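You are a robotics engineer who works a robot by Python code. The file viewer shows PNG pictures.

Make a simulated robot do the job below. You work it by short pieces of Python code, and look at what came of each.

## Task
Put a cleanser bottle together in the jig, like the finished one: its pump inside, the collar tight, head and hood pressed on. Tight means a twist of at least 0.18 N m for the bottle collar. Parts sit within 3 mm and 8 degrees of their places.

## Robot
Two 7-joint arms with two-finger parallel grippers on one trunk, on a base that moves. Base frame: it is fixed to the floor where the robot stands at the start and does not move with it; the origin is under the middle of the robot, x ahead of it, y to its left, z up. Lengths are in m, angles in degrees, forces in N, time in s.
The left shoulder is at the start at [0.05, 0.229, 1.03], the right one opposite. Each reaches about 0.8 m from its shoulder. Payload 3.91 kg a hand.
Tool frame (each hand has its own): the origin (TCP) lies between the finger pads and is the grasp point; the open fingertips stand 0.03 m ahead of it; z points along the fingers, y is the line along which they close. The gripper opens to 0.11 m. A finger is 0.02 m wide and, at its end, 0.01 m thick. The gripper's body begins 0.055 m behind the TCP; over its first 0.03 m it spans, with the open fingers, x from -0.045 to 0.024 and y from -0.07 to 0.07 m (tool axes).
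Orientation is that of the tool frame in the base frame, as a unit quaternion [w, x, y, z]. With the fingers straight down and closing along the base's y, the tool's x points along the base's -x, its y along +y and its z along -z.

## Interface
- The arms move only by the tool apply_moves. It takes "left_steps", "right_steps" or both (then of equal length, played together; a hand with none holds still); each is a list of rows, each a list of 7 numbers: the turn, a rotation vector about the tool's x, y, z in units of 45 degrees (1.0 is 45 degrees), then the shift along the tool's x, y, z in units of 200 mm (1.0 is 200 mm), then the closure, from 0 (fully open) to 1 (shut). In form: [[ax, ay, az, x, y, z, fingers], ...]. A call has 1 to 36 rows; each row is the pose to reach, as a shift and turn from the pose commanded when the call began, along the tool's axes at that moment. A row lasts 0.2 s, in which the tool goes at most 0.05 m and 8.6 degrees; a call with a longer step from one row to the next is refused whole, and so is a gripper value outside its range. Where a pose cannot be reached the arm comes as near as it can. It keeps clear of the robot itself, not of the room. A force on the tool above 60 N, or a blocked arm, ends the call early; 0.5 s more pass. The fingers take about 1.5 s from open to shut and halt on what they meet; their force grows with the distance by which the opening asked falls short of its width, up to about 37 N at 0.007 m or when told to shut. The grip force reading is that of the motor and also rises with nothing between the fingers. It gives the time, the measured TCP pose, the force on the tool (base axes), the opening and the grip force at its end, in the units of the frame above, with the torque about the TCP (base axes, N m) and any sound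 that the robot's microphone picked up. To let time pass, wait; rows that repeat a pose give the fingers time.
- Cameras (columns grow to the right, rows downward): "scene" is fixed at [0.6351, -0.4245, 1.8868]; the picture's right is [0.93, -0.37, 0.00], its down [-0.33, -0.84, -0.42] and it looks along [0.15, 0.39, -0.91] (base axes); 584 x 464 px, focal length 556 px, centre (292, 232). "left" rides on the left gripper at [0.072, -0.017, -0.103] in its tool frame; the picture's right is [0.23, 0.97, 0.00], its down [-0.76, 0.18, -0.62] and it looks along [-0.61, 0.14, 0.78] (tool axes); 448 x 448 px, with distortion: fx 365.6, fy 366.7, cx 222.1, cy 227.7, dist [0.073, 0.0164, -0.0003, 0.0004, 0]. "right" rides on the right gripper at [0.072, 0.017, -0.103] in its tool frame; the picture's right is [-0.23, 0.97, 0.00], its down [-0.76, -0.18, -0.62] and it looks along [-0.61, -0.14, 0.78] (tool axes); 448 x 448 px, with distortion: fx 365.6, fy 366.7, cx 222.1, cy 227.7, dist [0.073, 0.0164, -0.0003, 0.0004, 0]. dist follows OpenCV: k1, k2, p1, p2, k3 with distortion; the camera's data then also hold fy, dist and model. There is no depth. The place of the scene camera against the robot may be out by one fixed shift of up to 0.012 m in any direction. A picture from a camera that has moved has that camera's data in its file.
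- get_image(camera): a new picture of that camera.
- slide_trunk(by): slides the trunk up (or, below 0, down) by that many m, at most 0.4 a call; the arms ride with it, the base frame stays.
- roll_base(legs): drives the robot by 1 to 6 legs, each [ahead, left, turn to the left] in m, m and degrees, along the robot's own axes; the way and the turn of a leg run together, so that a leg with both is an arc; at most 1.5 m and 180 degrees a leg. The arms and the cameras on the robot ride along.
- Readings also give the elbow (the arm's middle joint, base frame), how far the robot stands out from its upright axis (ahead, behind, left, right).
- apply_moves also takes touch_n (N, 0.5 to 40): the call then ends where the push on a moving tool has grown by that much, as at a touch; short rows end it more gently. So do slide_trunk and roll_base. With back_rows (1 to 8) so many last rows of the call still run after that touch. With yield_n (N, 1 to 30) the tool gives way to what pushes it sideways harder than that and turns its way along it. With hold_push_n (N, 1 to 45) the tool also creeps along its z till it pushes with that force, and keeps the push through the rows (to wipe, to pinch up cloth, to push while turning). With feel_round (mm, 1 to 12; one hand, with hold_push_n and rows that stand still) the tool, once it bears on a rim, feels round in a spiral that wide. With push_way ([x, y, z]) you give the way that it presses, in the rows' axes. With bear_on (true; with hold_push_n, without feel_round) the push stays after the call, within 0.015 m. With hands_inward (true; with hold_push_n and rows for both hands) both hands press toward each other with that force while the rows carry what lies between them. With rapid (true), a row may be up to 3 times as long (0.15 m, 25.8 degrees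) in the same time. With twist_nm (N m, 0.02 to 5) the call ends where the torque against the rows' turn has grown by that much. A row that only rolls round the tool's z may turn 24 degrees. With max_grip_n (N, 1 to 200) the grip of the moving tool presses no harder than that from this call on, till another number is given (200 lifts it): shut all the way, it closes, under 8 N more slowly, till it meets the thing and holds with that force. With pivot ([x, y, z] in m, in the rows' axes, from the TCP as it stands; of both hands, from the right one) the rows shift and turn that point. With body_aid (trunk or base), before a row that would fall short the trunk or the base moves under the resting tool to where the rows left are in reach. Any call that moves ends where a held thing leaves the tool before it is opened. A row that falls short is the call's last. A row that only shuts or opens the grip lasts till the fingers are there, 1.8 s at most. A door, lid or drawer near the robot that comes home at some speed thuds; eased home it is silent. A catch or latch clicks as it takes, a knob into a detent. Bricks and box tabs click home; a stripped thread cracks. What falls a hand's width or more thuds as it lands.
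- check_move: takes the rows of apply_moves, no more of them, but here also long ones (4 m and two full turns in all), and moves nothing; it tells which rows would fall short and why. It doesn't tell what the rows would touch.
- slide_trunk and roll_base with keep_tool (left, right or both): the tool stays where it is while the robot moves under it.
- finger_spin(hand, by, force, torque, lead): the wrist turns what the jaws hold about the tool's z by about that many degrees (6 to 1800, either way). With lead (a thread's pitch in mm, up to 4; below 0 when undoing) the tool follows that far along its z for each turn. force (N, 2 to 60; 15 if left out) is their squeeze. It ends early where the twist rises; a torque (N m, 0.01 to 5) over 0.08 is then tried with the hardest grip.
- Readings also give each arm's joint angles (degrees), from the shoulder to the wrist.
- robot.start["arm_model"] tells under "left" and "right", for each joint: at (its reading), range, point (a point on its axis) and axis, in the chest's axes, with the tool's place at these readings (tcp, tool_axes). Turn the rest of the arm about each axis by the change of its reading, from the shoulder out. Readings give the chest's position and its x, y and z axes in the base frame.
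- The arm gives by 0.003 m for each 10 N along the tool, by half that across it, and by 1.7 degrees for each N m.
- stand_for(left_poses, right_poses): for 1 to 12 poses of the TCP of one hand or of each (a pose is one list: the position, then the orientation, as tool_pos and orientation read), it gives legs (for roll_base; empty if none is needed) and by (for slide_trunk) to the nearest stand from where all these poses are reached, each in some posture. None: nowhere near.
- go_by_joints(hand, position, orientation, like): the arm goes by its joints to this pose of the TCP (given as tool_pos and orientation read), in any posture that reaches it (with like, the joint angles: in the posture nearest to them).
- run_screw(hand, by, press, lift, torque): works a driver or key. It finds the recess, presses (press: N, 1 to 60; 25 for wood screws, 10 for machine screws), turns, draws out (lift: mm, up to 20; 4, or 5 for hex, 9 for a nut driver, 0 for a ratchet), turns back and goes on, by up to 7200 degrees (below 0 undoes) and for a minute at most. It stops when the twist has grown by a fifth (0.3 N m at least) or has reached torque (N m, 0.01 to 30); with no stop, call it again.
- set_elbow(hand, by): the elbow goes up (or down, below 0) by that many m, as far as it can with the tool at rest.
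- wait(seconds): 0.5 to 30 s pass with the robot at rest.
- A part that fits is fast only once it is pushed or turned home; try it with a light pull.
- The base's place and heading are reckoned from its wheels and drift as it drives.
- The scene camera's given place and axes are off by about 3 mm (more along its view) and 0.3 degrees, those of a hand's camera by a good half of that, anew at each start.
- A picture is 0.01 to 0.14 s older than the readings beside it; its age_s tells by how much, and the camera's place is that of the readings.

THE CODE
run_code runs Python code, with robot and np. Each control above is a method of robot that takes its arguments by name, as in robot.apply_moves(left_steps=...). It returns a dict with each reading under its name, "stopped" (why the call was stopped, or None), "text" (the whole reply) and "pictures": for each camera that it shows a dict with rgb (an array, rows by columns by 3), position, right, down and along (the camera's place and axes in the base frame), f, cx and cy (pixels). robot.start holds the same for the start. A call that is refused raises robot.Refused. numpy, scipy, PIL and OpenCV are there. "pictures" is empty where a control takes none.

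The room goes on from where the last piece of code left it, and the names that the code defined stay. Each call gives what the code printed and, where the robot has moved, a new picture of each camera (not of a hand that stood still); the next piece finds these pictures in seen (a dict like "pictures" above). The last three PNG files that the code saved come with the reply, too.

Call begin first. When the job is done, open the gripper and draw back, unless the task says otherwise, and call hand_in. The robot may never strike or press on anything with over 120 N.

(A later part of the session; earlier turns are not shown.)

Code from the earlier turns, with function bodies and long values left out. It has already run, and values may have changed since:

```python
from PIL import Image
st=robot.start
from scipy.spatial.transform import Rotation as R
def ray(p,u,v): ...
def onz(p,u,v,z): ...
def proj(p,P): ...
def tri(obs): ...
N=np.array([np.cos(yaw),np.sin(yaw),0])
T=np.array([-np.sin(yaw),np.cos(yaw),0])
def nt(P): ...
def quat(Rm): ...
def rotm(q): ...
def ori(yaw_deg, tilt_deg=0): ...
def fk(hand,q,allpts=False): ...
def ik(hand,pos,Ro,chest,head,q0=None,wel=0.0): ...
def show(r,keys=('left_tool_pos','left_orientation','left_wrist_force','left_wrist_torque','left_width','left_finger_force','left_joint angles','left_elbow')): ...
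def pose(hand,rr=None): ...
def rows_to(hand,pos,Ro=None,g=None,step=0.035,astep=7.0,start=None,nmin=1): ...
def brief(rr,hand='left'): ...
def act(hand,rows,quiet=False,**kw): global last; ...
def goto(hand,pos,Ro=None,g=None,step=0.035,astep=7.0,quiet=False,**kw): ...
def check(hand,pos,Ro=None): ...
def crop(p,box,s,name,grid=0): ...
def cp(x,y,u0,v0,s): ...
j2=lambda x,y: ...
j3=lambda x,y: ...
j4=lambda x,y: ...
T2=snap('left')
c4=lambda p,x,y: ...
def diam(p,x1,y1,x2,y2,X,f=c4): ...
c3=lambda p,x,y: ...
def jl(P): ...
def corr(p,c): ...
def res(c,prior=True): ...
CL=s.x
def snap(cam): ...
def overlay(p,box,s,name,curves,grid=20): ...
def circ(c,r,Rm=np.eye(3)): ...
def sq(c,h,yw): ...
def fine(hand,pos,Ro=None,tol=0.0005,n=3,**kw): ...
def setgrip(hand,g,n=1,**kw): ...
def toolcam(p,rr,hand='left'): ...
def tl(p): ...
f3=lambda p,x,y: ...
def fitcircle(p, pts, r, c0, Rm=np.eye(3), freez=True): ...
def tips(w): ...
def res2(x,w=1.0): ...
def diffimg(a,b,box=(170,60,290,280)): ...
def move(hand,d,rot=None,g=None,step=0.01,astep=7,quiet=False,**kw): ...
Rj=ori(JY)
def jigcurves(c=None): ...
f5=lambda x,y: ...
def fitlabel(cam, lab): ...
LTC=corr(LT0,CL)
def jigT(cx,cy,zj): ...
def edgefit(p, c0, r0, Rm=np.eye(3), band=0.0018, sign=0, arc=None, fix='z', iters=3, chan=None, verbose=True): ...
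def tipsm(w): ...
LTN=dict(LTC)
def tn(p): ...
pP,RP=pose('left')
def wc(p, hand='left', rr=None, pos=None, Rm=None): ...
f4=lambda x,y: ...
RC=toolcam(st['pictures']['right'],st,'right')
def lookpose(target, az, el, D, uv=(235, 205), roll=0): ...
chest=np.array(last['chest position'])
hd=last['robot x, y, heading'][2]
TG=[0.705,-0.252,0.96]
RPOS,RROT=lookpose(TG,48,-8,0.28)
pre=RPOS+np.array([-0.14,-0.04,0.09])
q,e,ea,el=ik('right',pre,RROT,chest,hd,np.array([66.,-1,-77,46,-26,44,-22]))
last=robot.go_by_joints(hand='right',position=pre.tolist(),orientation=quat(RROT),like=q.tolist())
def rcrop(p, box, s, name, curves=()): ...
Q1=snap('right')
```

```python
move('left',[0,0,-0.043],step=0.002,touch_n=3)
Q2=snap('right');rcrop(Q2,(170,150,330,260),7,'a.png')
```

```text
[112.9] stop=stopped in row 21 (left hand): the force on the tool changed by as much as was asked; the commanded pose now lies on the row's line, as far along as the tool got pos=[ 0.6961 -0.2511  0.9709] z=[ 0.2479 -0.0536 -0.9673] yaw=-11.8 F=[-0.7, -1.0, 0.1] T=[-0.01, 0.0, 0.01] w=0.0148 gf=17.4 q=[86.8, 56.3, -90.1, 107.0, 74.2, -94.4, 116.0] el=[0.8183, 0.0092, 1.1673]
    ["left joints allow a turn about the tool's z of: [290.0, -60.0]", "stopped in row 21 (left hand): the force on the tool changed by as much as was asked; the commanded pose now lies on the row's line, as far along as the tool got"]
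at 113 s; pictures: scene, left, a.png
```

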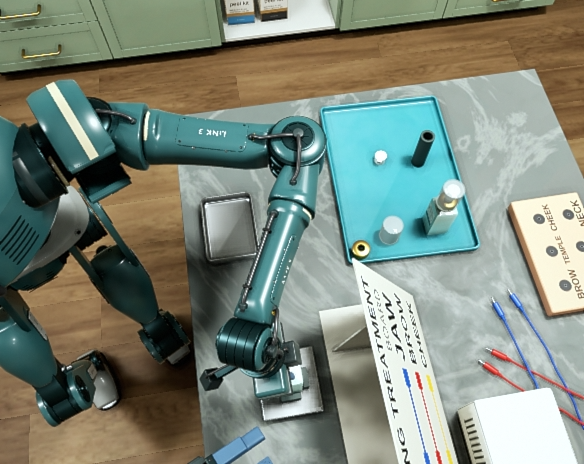

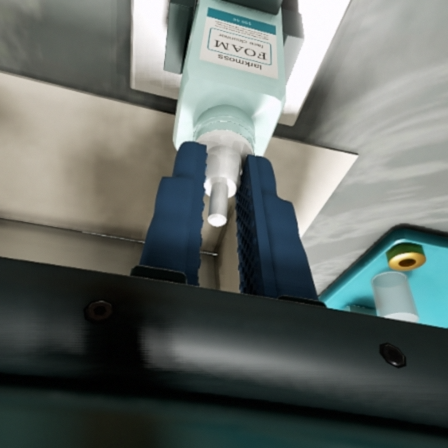

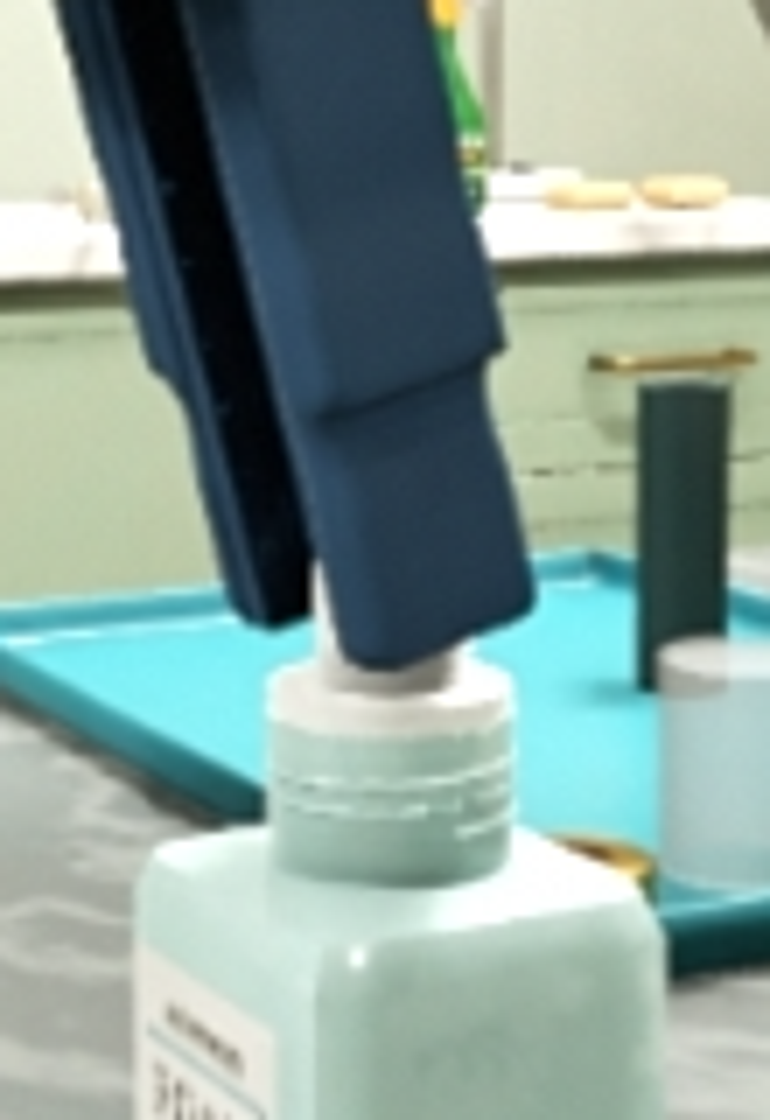

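```python
setgrip('left',0.55)
move('left',[0,0,0.06],step=0.012)
Q3=snap('right');N1=wc(snap('left'))
rcrop(Q3,(170,150,330,260),7,'c.png')
goto('left',[0.765,-0.11,1.03],RP,step=0.03,quiet=True)
goto('left',[0.83,0.05,1.0],ori(-40,5),step=0.03,quiet=True)
goto('left',[0.93,0.02,0.95],ori(-60),step=0.03)
C1=wc(snap('left'))
goto('left',[0.95,-0.02,0.92],ori(-101.7),step=0.02)
C2v=wc(snap('left'))
crop(C1,(60,20,360,300),3,'a.png',20);crop(C2v,(60,20,360,300),3,'b.png',20)
```

```text
[113.9] stop=None pos=[ 0.6962 -0.2511  0.9709] z=[ 0.2479 -0.0536 -0.9673] yaw=-11.8 F=[-0.6, -0.6, 0.3] T=[-0.03, 0.0, 0.02] w=0.0499 gf=0.1 q=[86.8, 56.3, -90.1, 107.0, 74.2, -94.4, 116.1] el=[0.8183, 0.0092, 1.1673]
    ["left joints allow a turn about the tool's z of: [290.0, -60.0]"]
[115.3] stop=None pos=[ 0.6962 -0.251   1.0313] z=[ 0.2479 -0.0536 -0.9673] yaw=-11.8 F=[0.0, -0.3, 0.3] T=[-0.01, 0.0, 0.0] w=0.0499 gf=0.1 q=[92.1, 56.2, -85.7, 106.9, 79.3, -101.7, 114.4] el=[0.8166, 0.0085, 1.1842]
    ["left joints allow a turn about the tool's z of: [280.0, -60.0]"]
[119.8] stop=None pos=[0.9293 0.0185 0.9489] z=[-0.0052  0.003  -1.    ] yaw=-60.3 F=[-0.1, -0.3, 0.7] T=[0.0, -0.04, -0.01] w=0.0499 gf=0.0 q=[87.2, 110.6, -94.4, 102.6, 89.6, -83.3, 9.2] el=[0.8061, 0.2917, 1.1817]
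    ["left joints allow a turn about the tool's z of: [180.0, -160.0]"]
[121.6] stop=None pos=[ 0.9513 -0.0197  0.9204] z=[ 0.0084 -0.0008 -1.    ] yaw=-101.4 F=[0.3, 0.6, -0.9] T=[0.0, -0.02, 0.0] w=0.0499 gf=0.1 q=[83.7, 102.1, -96.5, 94.0, 90.0, -77.0, -32.1] el=[0.828, 0.2482, 1.1801]
    ["left joints allow a turn about the tool's z of: [140.0, -200.0]"]
at 122 s; pictures: scene, left, c.png, a.png, b.png
```

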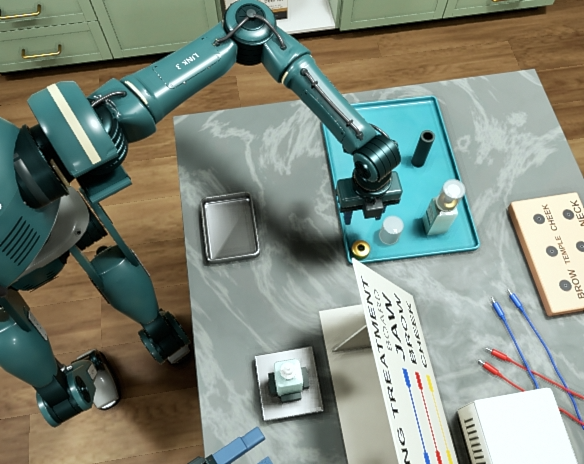

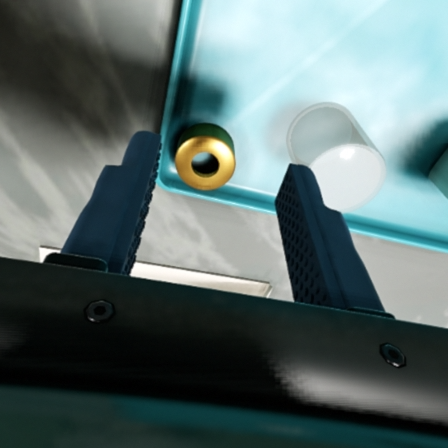

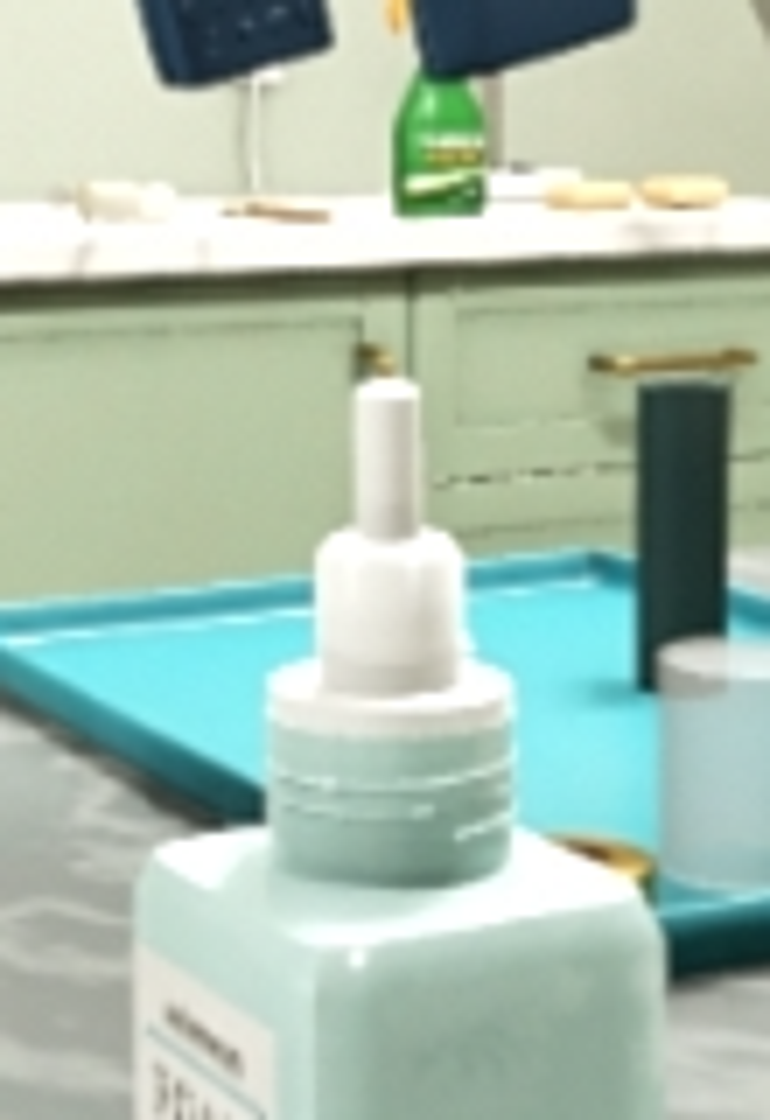

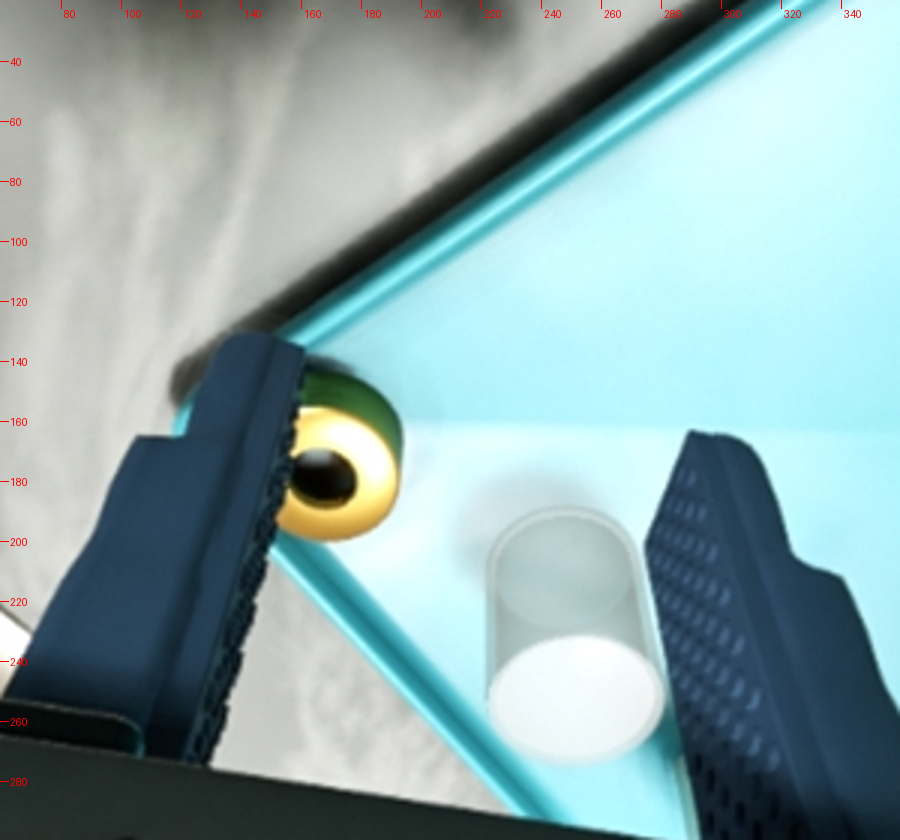

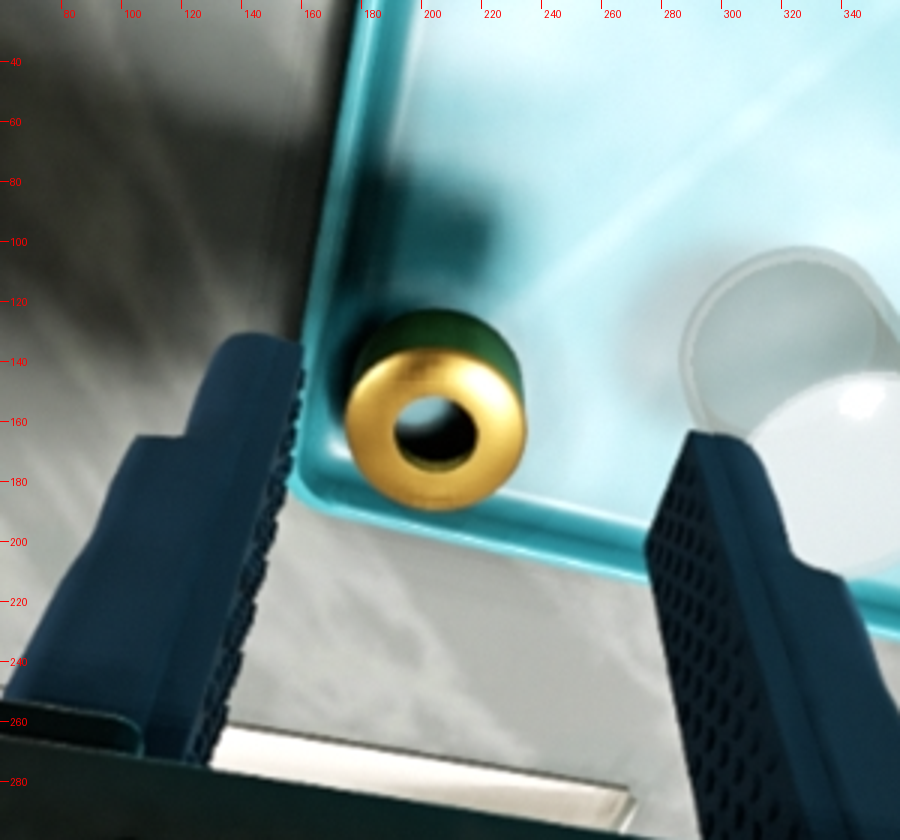

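```python
def nomify(p,raw=False):
    q=corr(p,CL) if raw else dict(p)
    M=np.c_[q['right'],q['down'],q['along']]@np.c_[LTC['right'],LTC['down'],LTC['along']].T
    q['position']=q['position']+M@(LTN['position']-np.array([0.0724,-0.0147,-0.1040]));return q
T2n=nomify(T2,True)
g3=lambda p,x,y:(p,*cp(x,y,60,20,3))
CT,e=tri([g3(C1,322,478),g3(C2v,436,433),c3(T2n,226,198)]);print('collar top',CT,e)
HT,e=tri([g3(C1,577,700),c3(T2n,296,510)]);print('hood top',HT,e)
gold=[1,0.3,-1.3]
for q in(C1,C2v,T2n):
    edgefit(q,CT,0.0082,sign=1,chan=[0.5,0.5,-0.5],band=0.002)
edgefit(C2v,CT-[0,0,0.001],0.018,band=0.002,chan=[0.5,0,-0.5],sign=-1)
# rim: centre lines of its top in several views
for z in(0.812,0.816,0.82,0.824):
    a=[onz(*g3(C1,*a),z) for a in[(330,320),(780,25)]];b=[onz(*g3(C2v,*a),z) for a in[(311,440),(366,30)]];c=[onz(*c3(T2n,*a),z) for a in[(250,70),(700,215)]]
    d=[onz(*g3(C1,*a),z) for a in[(285,565),(505,795)]];e_=[onz(*g3(C2v,*a),z) for a in[(340,508),(640,570)]];f=[onz(*c3(T2n,*a),z) for a in[(117,110),(128,310)]]
    print(z,'N',[np.round([nt(x)[0] for x in k],4) for k in(a,b,c)],'T',[np.round([nt(x)[1] for x in k],4) for k in(d,e_,f)])
print(nt(CT))
for z in(0.802,0.805,0.808):
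    print(z);edgefit(C2v,[HT[0],HT[1],z],0.0205,band=0.003,arc=list(range(60,200,3)));edgefit(C1,[HT[0],HT[1],z],0.0205,band=0.003,arc=list(range(60,200,3)))
```

```text
collar top [ 0.943  -0.054   0.8247] [0.0011, 0.0004, 0.001]
hood top [ 1.0201 -0.0456  0.8504] [0.0005, 0.0005]
circle [ 0.9424 -0.0534  0.8247] 0.00827 n 83 med 0.059
circle [ 0.9428 -0.055   0.8247] 0.00848 n 90 med 0.064
circle [ 0.9444 -0.0546  0.8247] 0.00833 n 90 med 0.05
circle [ 0.9428 -0.055   0.8237] 0.01848 n 90 med 0.152
0.812 N [array([0.9055, 0.9098]), array([0.9077, 0.9054]), array([0.9055, 0.9102])] T [array([0.1208, 0.12  ]), array([0.1203, 0.1206]), array([0.1217, 0.12  ])]
0.816 N [array([0.9045, 0.9087]), array([0.9078, 0.9056]), array([0.9045, 0.9091])] T [array([0.1231, 0.1224]), array([0.1229, 0.1232]), array([0.1232, 0.1215])]
0.82 N [array([0.9034, 0.9076]), array([0.9079, 0.9058]), array([0.9035, 0.908 ])] T [array([0.1255, 0.1247]), array([0.1255, 0.1258]), array([0.1247, 0.123 ])]
0.824 N [array([0.9024, 0.9065]), array([0.908 , 0.9059]), array([0.9025, 0.9069])] T [array([0.1278, 0.127 ]), array([0.1281, 0.1284]), array([0.1262, 0.1246])]
[0.9323 0.1514 0.8247]
0.802
circle [ 1.0186 -0.0457  0.802 ] 0.02134 n 44 med 0.233
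circle [ 1.0164 -0.0438  0.802 ] 0.01903 n 47 med 0.057
0.805
circle [ 1.0177 -0.0444  0.805 ] 0.02109 n 43 med 0.229
circle [ 1.018  -0.0434  0.805 ] 0.02198 n 43 med 0.232
0.808
circle [ 1.0145 -0.0425  0.808 ] 0.01856 n 47 med 0.048
circle [ 1.0172 -0.0427  0.808 ] 0.02187 n 27 med 0.276
at 122 s; pictures: none, as the robot has not moved
```

```python
Rc_=ori(-101.7)
goto('left',[0.9428,-0.0548,0.875],Rc_,g=0.58,step=0.015)
C3=wc(snap('left'));p,Rm=pose('left')
c,_=edgefit(C3,[0.9428,-0.0548,0.8247],0.0083,sign=1,chan=[0.5,0.5,-0.5],band=0.002)
d=c-(p+Rm[:,2]*0.03);print(d)
move('left',[d[0],d[1],0.8475-p[2]],step=0.003,touch_n=2.5)
C4=wc(snap('left'));p,Rm=pose('left')
c,_=edgefit(C4,[0.9428,-0.0548,0.8247],0.0083,sign=1,chan=[0.5,0.5,-0.5],band=0.002)
print('in tool',Rm.T@(c-p))
overlay(C4,(130,90,330,260),5,'a.png',[(circ(c,0.0083),'red'),(circ(c-[0,0,0.002],0.018),'red')],10)
```

```text
[122.9] stop=None pos=[ 0.9413 -0.054   0.8748] z=[ 0.0003  0.0028 -1.    ] yaw=-101.6 F=[0.3, 0.0, 0.6] T=[-0.02, -0.03, -0.01] w=0.0457 gf=0.1 q=[79.9, 94.1, -100.6, 89.5, 90.9, -69.5, -28.8] el=[0.8409, 0.2083, 1.1708]
    ["left joints allow a turn about the tool's z of: [140.0, -200.0]"]
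circle [ 0.942  -0.0532  0.8247] 0.00853 n 85 med 0.049
[ 0.0007  0.0007 -0.0201]
[125.2] stop=None pos=[ 0.9417 -0.0533  0.8491] z=[ 0.0003  0.0028 -1.    ] yaw=-101.6 F=[0.7, 1.2, -0.1] T=[-0.04, 0.01, -0.02] w=0.0457 gf=0.2 q=[77.1, 92.3, -102.8, 87.6, 91.7, -64.4, -29.2] el=[0.8407, 0.1987, 1.1653]
    ["left joints allow a turn about the tool's z of: [140.0, -200.0]"]
circle [ 0.9419 -0.0551  0.8247] 0.00865 n 74 med 0.038
in tool [-0.0018  0.0005  0.0244]
at 125 s; pictures: scene, left, a.png
```

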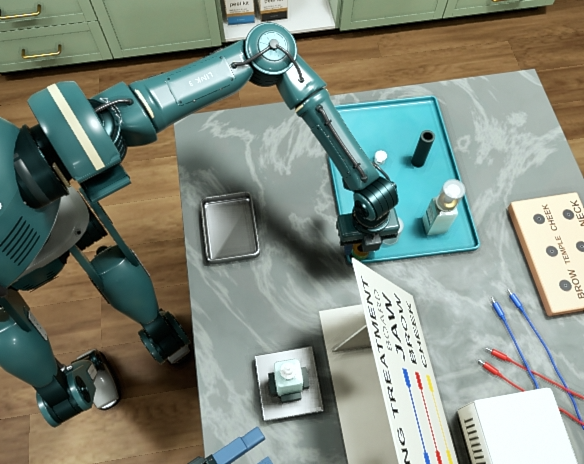

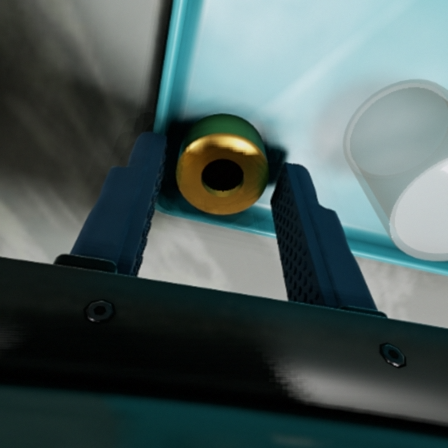

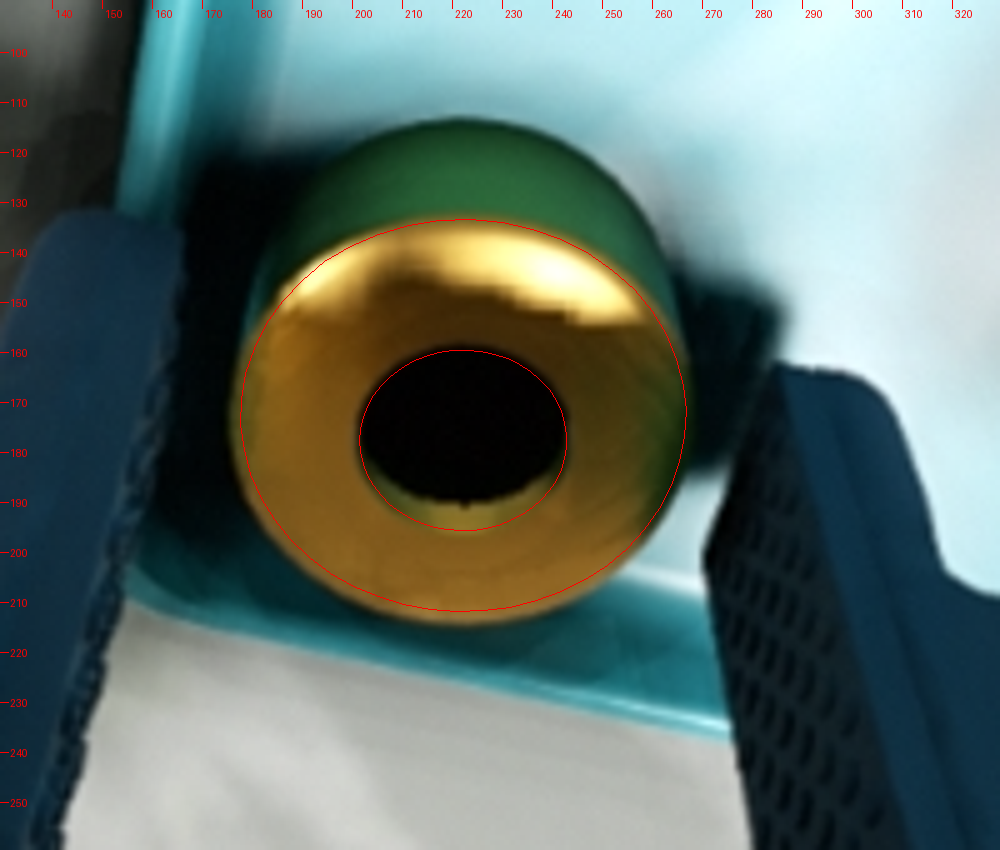

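```python
move('left',[0,0,-0.008],step=0.0007,touch_n=2)
C5=wc(snap('left'));p,Rm=pose('left')
c,_=edgefit(C5,[0.9422,-0.0545,0.8247],0.0085,sign=1,chan=[0.5,0.5,-0.5],band=0.003)
print('in tool',Rm.T@(c-p))
crop(C5,(130,90,330,260),5,'a.png',10)
```

```text
[126.3] stop=stopped in row 3 (left hand): the force on the tool changed by as much as was asked; the commanded pose now lies on the row's line, as far along as the tool got pos=[ 0.9417 -0.0534  0.8488] z=[ 0.0003  0.0028 -1.    ] yaw=-101.6 F=[0.0, -0.3, 0.7] T=[0.02, -0.01, -0.02] w=0.0457 gf=0.1 q=[77.0, 92.2, -102.8, 87.5, 91.7, -64.4, -29.2] el=[0.8444, 0.1973, 1.1704]
    ["left joints allow a turn about the tool's z of: [140.0, -200.0]", "stopped in row 3 (left hand): the force on the tool changed by as much as was asked; the commanded pose now lies on the row's line, as far along as the tool got"]
circle [ 0.9419 -0.0551  0.8247] 0.00865 n 71 med 0.045
in tool [-0.0017  0.0006  0.0241]
at 126 s; pictures: scene, a.png
```

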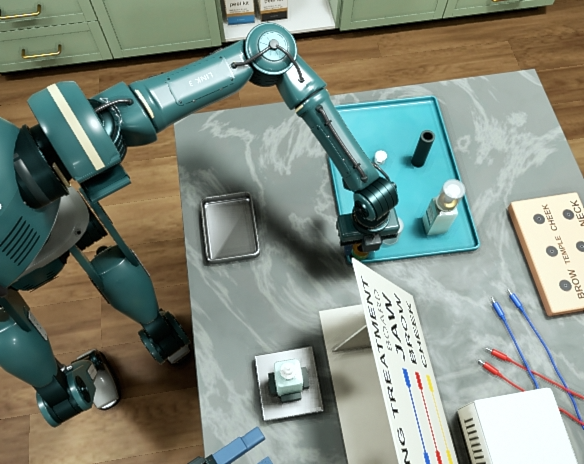

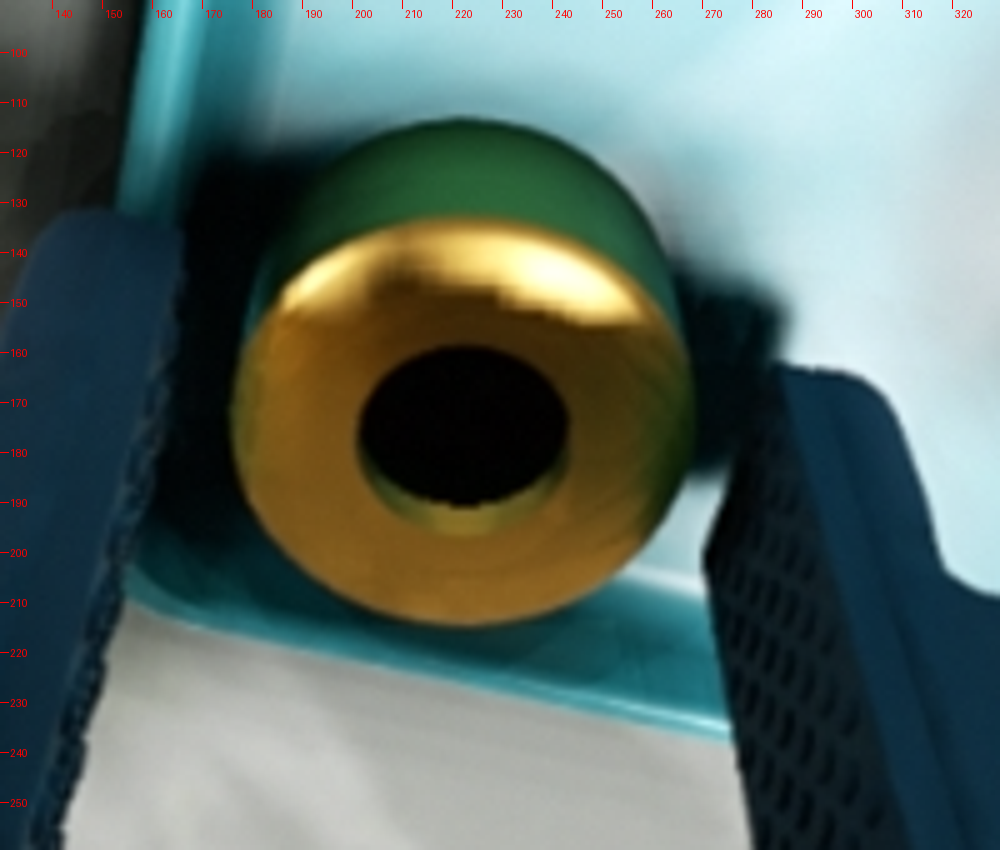

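```python
move('left',-0.0008*T+[0,0,0.0006])
setgrip('left',1.0,max_grip_n=18)
setgrip('left',1.0,n=3)
C6=wc(snap('left'))
move('left',[0,0,0.008],step=0.002,touch_n=4)
C7=wc(snap('left'))
move('left',[0,0,0.02],step=0.005)
C8=wc(snap('left'))
for q in(C6,C7,C8): edgefit(tn(q),[-0.001,0,0.023],0.0085,sign=1,chan=[0.5,0.5,-0.5],band=0.003)
crop(C6,(130,90,330,260),5,'a.png',10);crop(C8,(130,90,330,260),5,'b.png',10)
```

```text
[126.8] stop=None pos=[ 0.9424 -0.0543  0.8481] z=[ 0.0003  0.0028 -1.    ] yaw=-101.6 F=[0.1, -0.2, 0.3] T=[-0.01, 0.0, 0.0] w=0.0457 gf=0.2 q=[77.0, 92.1, -102.8, 87.5, 91.7, -64.4, -29.1] el=[0.8444, 0.1973, 1.1704]
    ["left joints allow a turn about the tool's z of: [140.0, -200.0]"]
[127.8] stop=None pos=[ 0.9424 -0.0545  0.8481] z=[ 0.0003  0.0028 -1.    ] yaw=-101.6 F=[-0.2, -0.7, -0.5] T=[-0.04, 0.0, 0.0] w=0.0362 gf=17.6 q=[77.0, 92.1, -102.8, 87.5, 91.7, -64.4, -29.1] el=[0.8444, 0.1973, 1.1704]
    ["left joints allow a turn about the tool's z of: [140.0, -200.0]"]
[128.5] stop=None pos=[ 0.9425 -0.0544  0.8481] z=[ 0.0003  0.0028 -1.    ] yaw=-101.6 F=[0.3, 0.9, 1.0] T=[-0.03, 0.01, -0.02] w=0.0362 gf=17.1 q=[77.0, 92.1, -102.8, 87.5, 91.7, -64.4, -29.1] el=[0.8444, 0.1973, 1.1704]
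    ["left joints allow a turn about the tool's z of: [140.0, -200.0]"]
[129.8] stop=None pos=[ 0.9431 -0.0529  0.8565] z=[ 0.0003  0.0028 -1.    ] yaw=-101.6 F=[0.6, 0.0, -0.5] T=[0.02, 0.02, -0.01] w=0.0362 gf=17.1 q=[77.5, 92.7, -101.8, 88.2, 91.4, -65.8, -28.9] el=[0.8417, 0.2024, 1.1728]
    ["left joints allow a turn about the tool's z of: [140.0, -200.0]"]
[131.2] stop=None pos=[ 0.9425 -0.054   0.8777] z=[ 0.0003  0.0028 -1.    ] yaw=-101.6 F=[-0.7, 0.7, -0.2] T=[-0.02, 0.01, -0.03] w=0.0362 gf=17.3 q=[78.7, 94.2, -99.3, 89.7, 90.9, -69.5, -28.8] el=[0.8388, 0.2067, 1.1705]
    ["left joints allow a turn about the tool's z of: [140.0, -200.0]"]
circle [-0.    -0.     0.023] 0.00857 n 69 med 0.031
circle [ 0.0001 -0.0001  0.023 ] 0.00852 n 58 med 0.038
circle [0.0006 0.0004 0.023 ] 0.00894 n 71 med 0.137
at 131 s; pictures: scene, left, a.png, b.png
```

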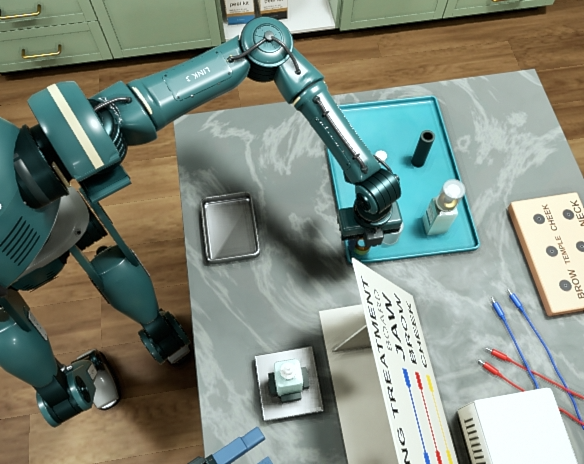

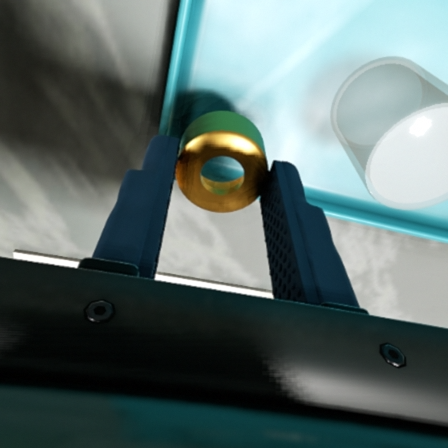

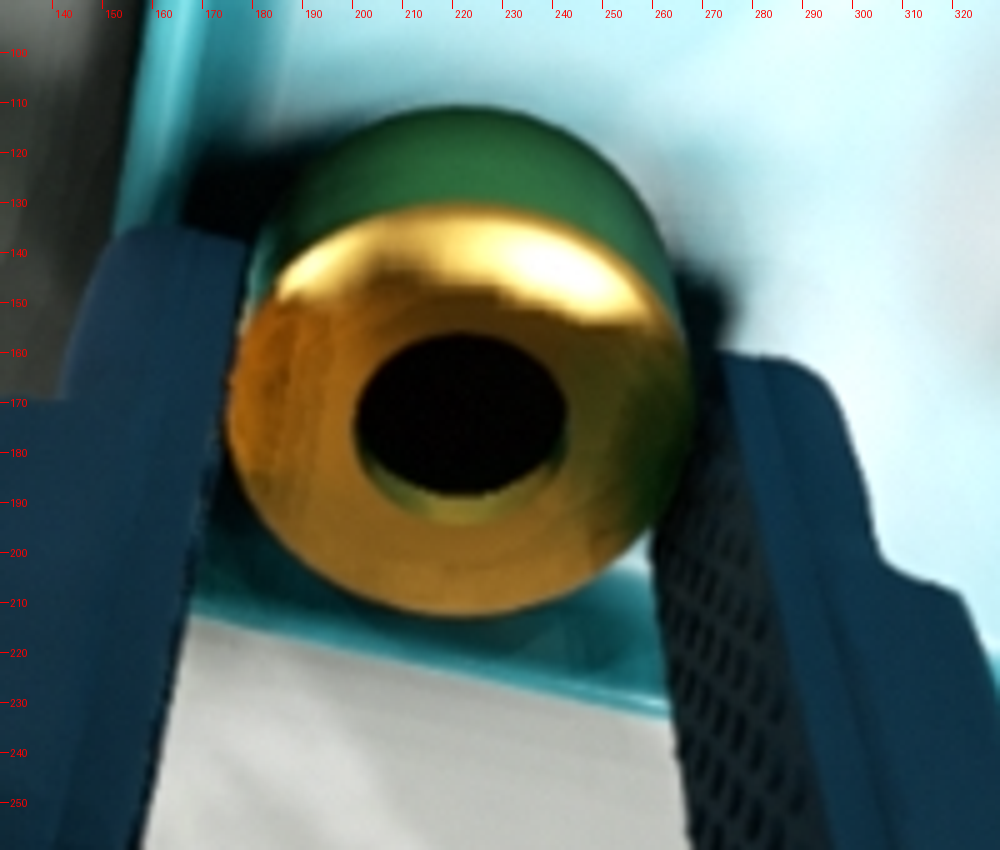

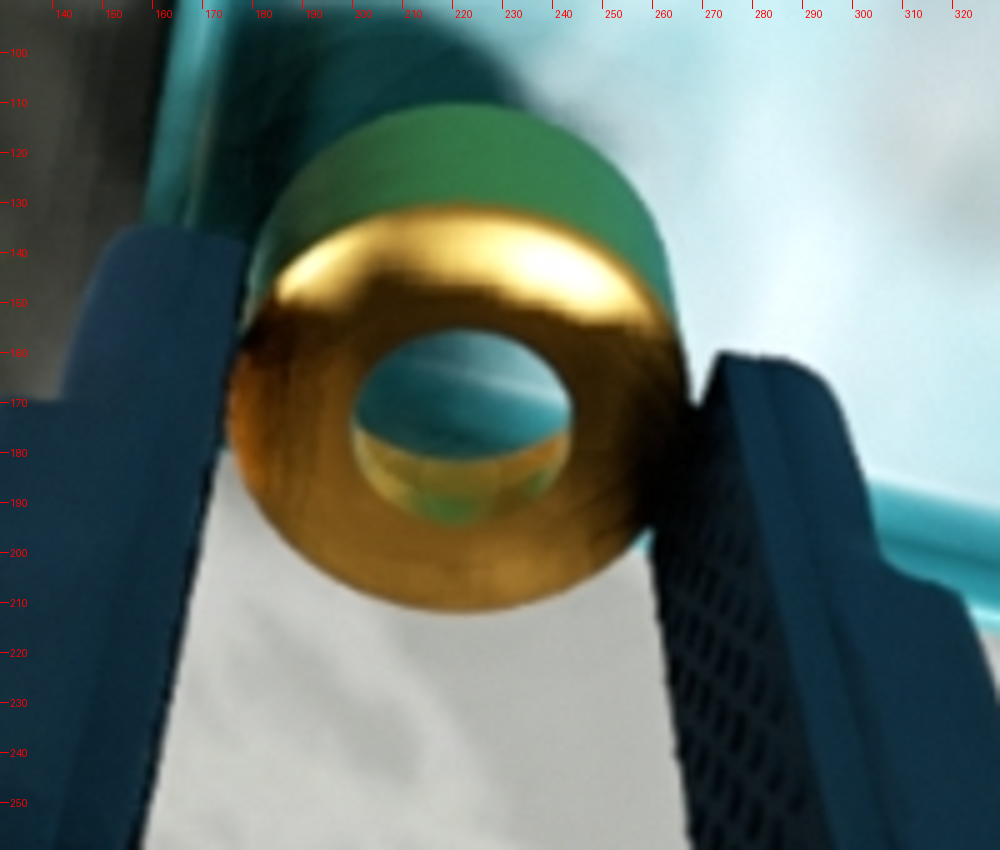

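```python
goto('left',[0.93,-0.02,0.96],Rc_,step=0.02,quiet=True)
goto('left',[0.82,0.04,1.02],ori(-65),step=0.025,quiet=True)
goto('left',[0.735,-0.11,1.025],ori(-35),step=0.025,quiet=True)
BX=np.array([0.7050,-0.2530])
goto('left',[*BX,1.02],Rj,step=0.02)
D1=wc(snap('left'));Q4=snap('right')
crop(D1,(150,70,300,230),6,'a.png',10);rcrop(Q4,(170,150,330,260),7,'b.png')
```

```text
[138.1] stop=None pos=[ 0.7052 -0.2527  1.0207] z=[-0.0006 -0.006  -1.    ] yaw=-11.8 F=[0.1, -0.5, 0.3] T=[0.01, -0.02, 0.0] w=0.0362 gf=17.6 q=[87.0, 59.0, -80.6, 99.3, 89.4, -96.7, 105.7] el=[0.825, 0.0183, 1.1744]
    ["left joints allow a turn about the tool's z of: [270.0, -60.0]"]
at 138 s; pictures: scene, left, a.png, b.png
```

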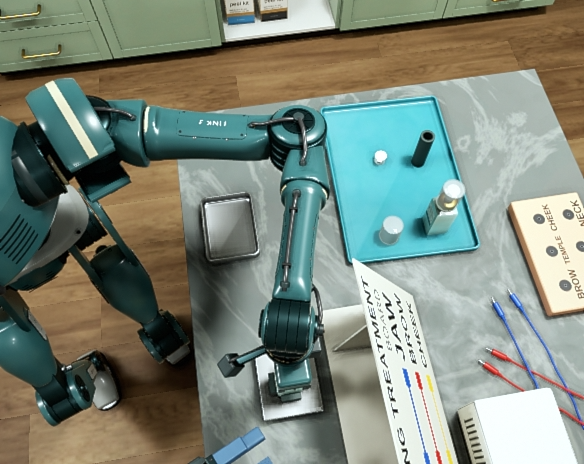

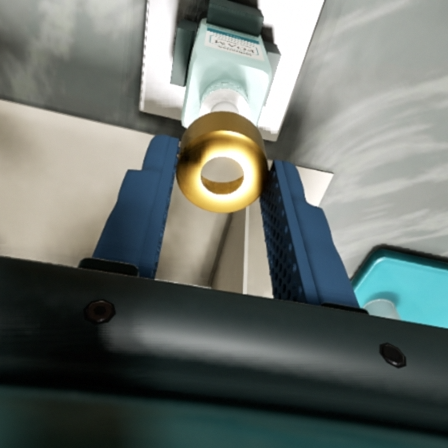

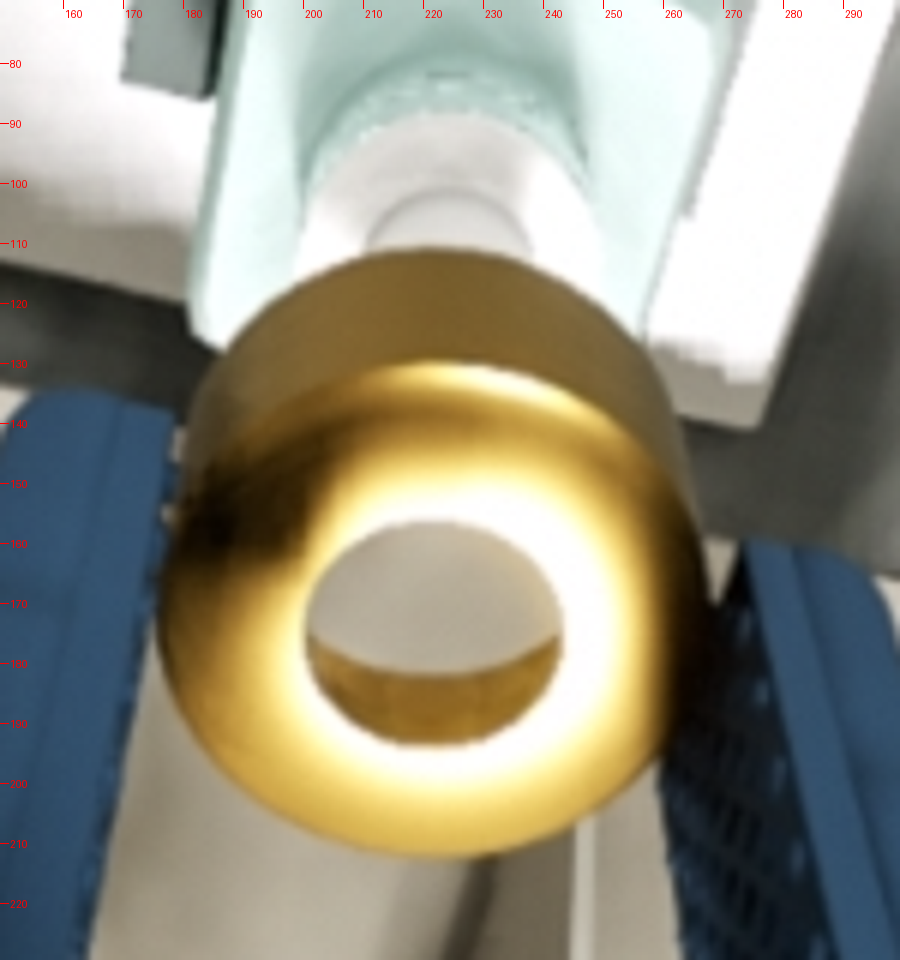

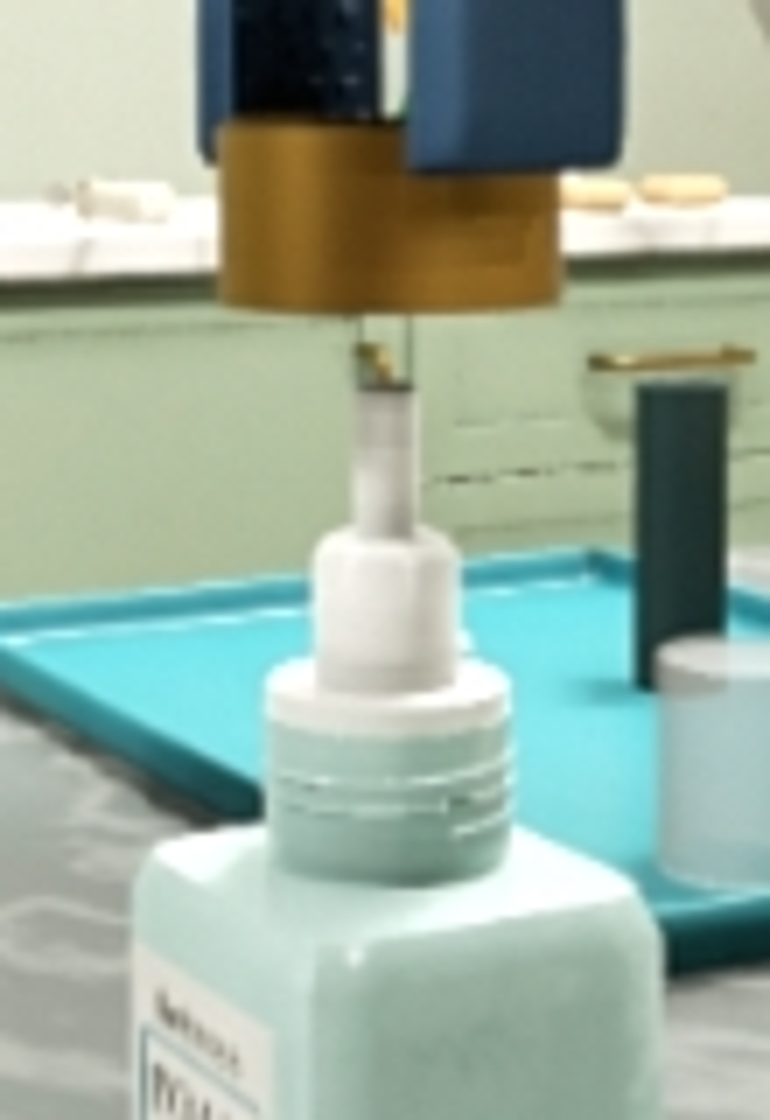

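```python
f6=lambda x,y:cp(x,y,150,70,6)
p,Rm=pose('left')
c,_=edgefit(D1,[*BX,0.9356],0.008,band=0.002,arc=list(range(100,240,3)))
print('boss base rel',c-p, 'flange',(onz(D1,*f6(297,250),0.9356)+onz(D1,*f6(603,250),0.9356))/2-p,'collar',Rm@[0,0,0.023])
move('left',[0,0,-0.036],step=0.003,touch_n=3)
D2=wc(snap('left'));Q5=snap('right')
p,Rm=pose('left')
overlay(D2,(150,70,300,230),6,'a.png',[([p+Rm@[0,0,0.023]+[0,0,0.968-(p[2]-0.023)]],'red')],10);rcrop(Q5,(170,150,330,260),7,'b.png')
```

```text
circle [ 0.7055 -0.252   0.9356] 0.00787 n 41 med 0.027
boss base rel [ 0.0003  0.0007 -0.0851] flange [-0.0021  0.0008 -0.0851] collar [-0.     -0.0001 -0.023 ]
[141.1] stop=None pos=[ 0.7054 -0.2544  0.9841] z=[ 0.0014 -0.0062 -1.    ] yaw=-11.8 F=[-0.6, 0.4, 0.6] T=[0.03, -0.02, 0.01] w=0.0362 gf=17.4 q=[82.9, 59.3, -81.8, 99.6, 86.5, -92.4, 105.5] el=[0.8261, 0.024, 1.163]
    ["left joints allow a turn about the tool's z of: [270.0, -60.0]"]
at 141 s; pictures: scene, left, a.png, b.png
```

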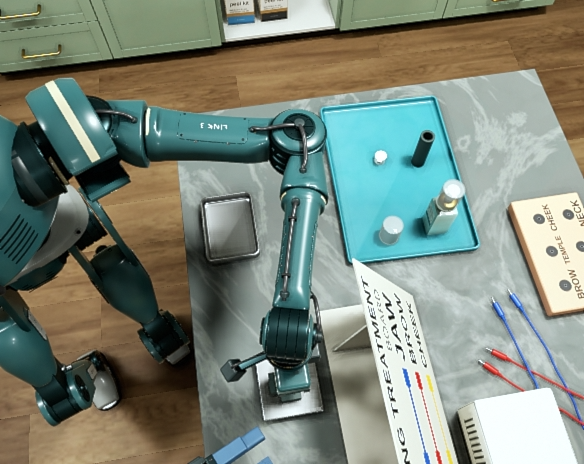

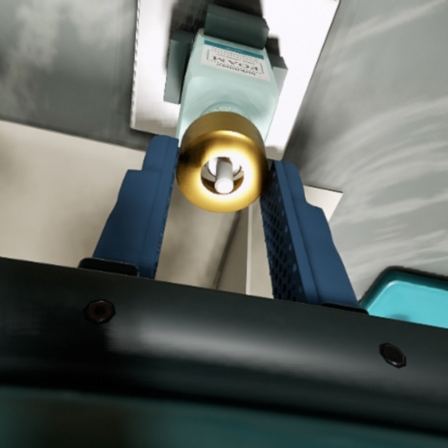

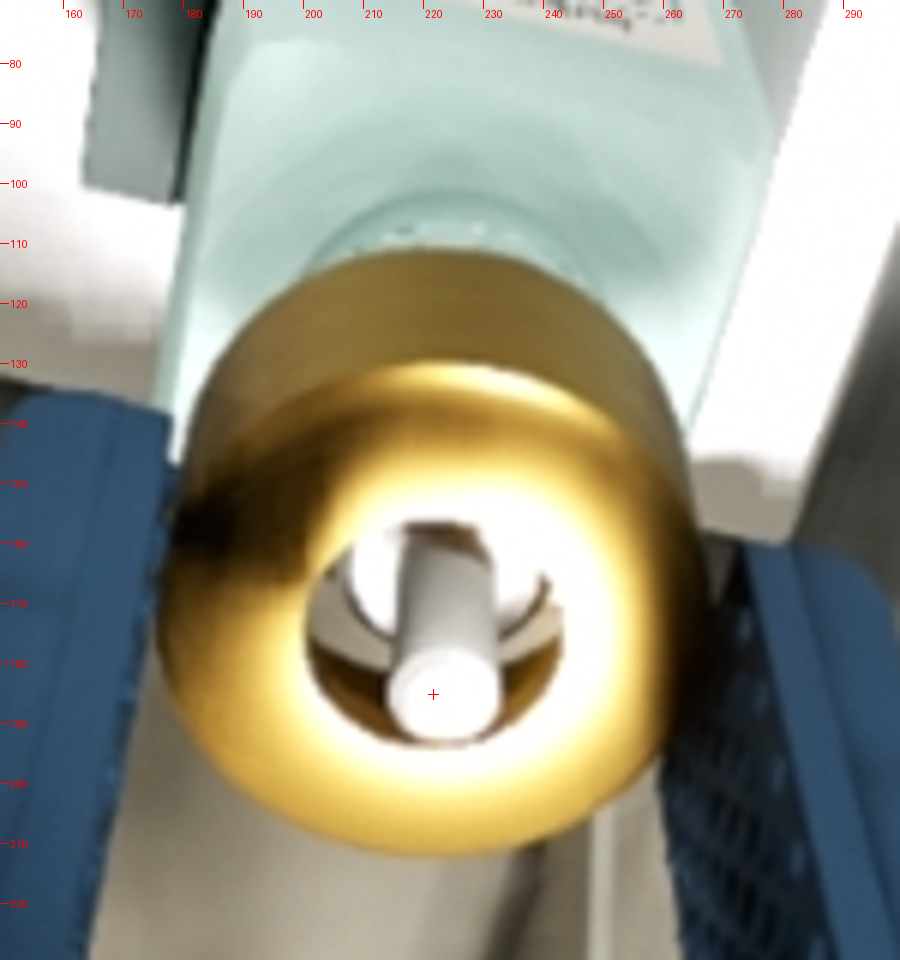

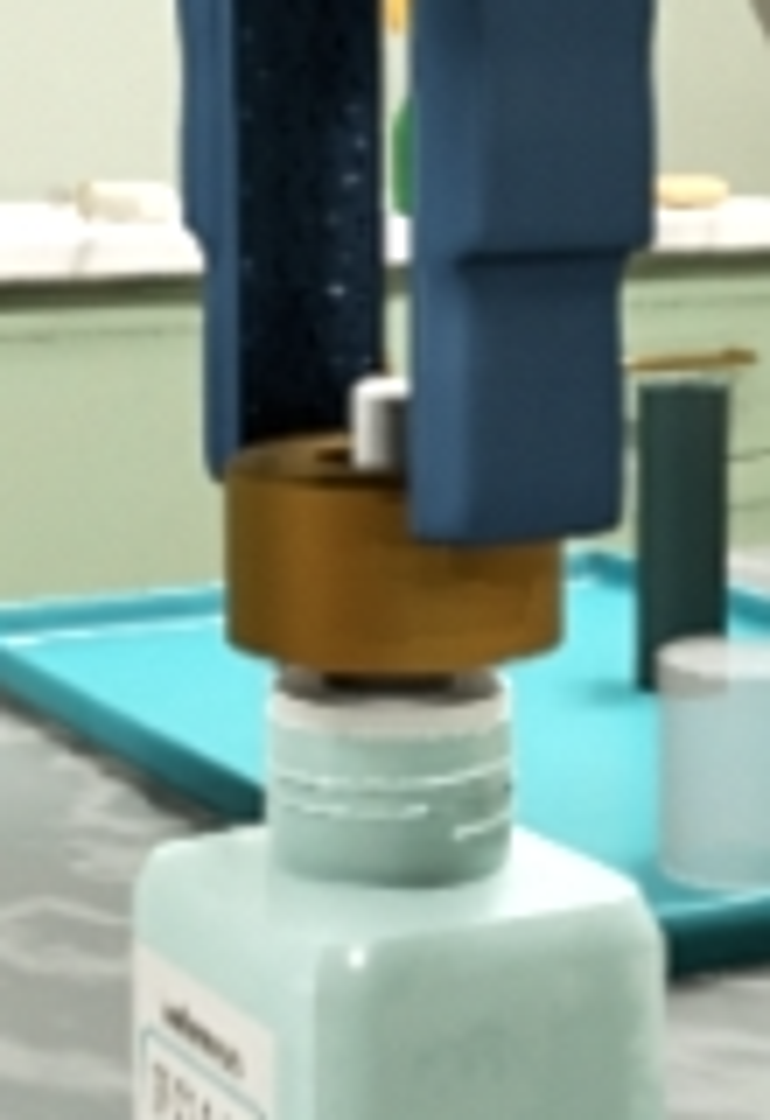

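```python
move('left',0.0008*T-0.0002*N,rot=[0.25,0,0])
move('left',[0,0,-0.024],step=0.0012,touch_n=3)
D3=wc(snap('left'));Q6=snap('right')
crop(D3,(150,70,300,230),6,'a.png',10);rcrop(Q6,(170,150,330,260),7,'b.png')
```

```text
[141.8] stop=None pos=[ 0.7051 -0.2539  0.9841] z=[-0.002   0.0002 -1.    ] yaw=-11.9 F=[-0.3, 0.6, 0.2] T=[0.0, -0.02, 0.01] w=0.0362 gf=17.5 q=[82.8, 59.2, -81.8, 99.4, 86.8, -92.7, 105.4] el=[0.8224, 0.022, 1.161]
    ["left joints allow a turn about the tool's z of: [270.0, -60.0]"]
[145.3] stop=stopped in row 15 (left hand): the force on the tool changed by as much as was asked; the commanded pose now lies on the row's line, as far along as the tool got pos=[ 0.7053 -0.2531  0.9686] z=[ 0.  0. -1.] yaw=-11.9 F=[-0.4, 0.6, 0.2] T=[0.01, 0.01, -0.01] w=0.0362 gf=17.6 q=[81.1, 59.2, -82.2, 99.3, 85.6, -90.9, 105.3] el=[0.8242, 0.024, 1.156]
    ["left joints allow a turn about the tool's z of: [270.0, -60.0]", "stopped in row 15 (left hand): the force on the tool changed by as much as was asked; the commanded pose now lies on the row's line, as far along as the tool got"]
at 145 s; pictures: scene, left, a.png, b.png
```

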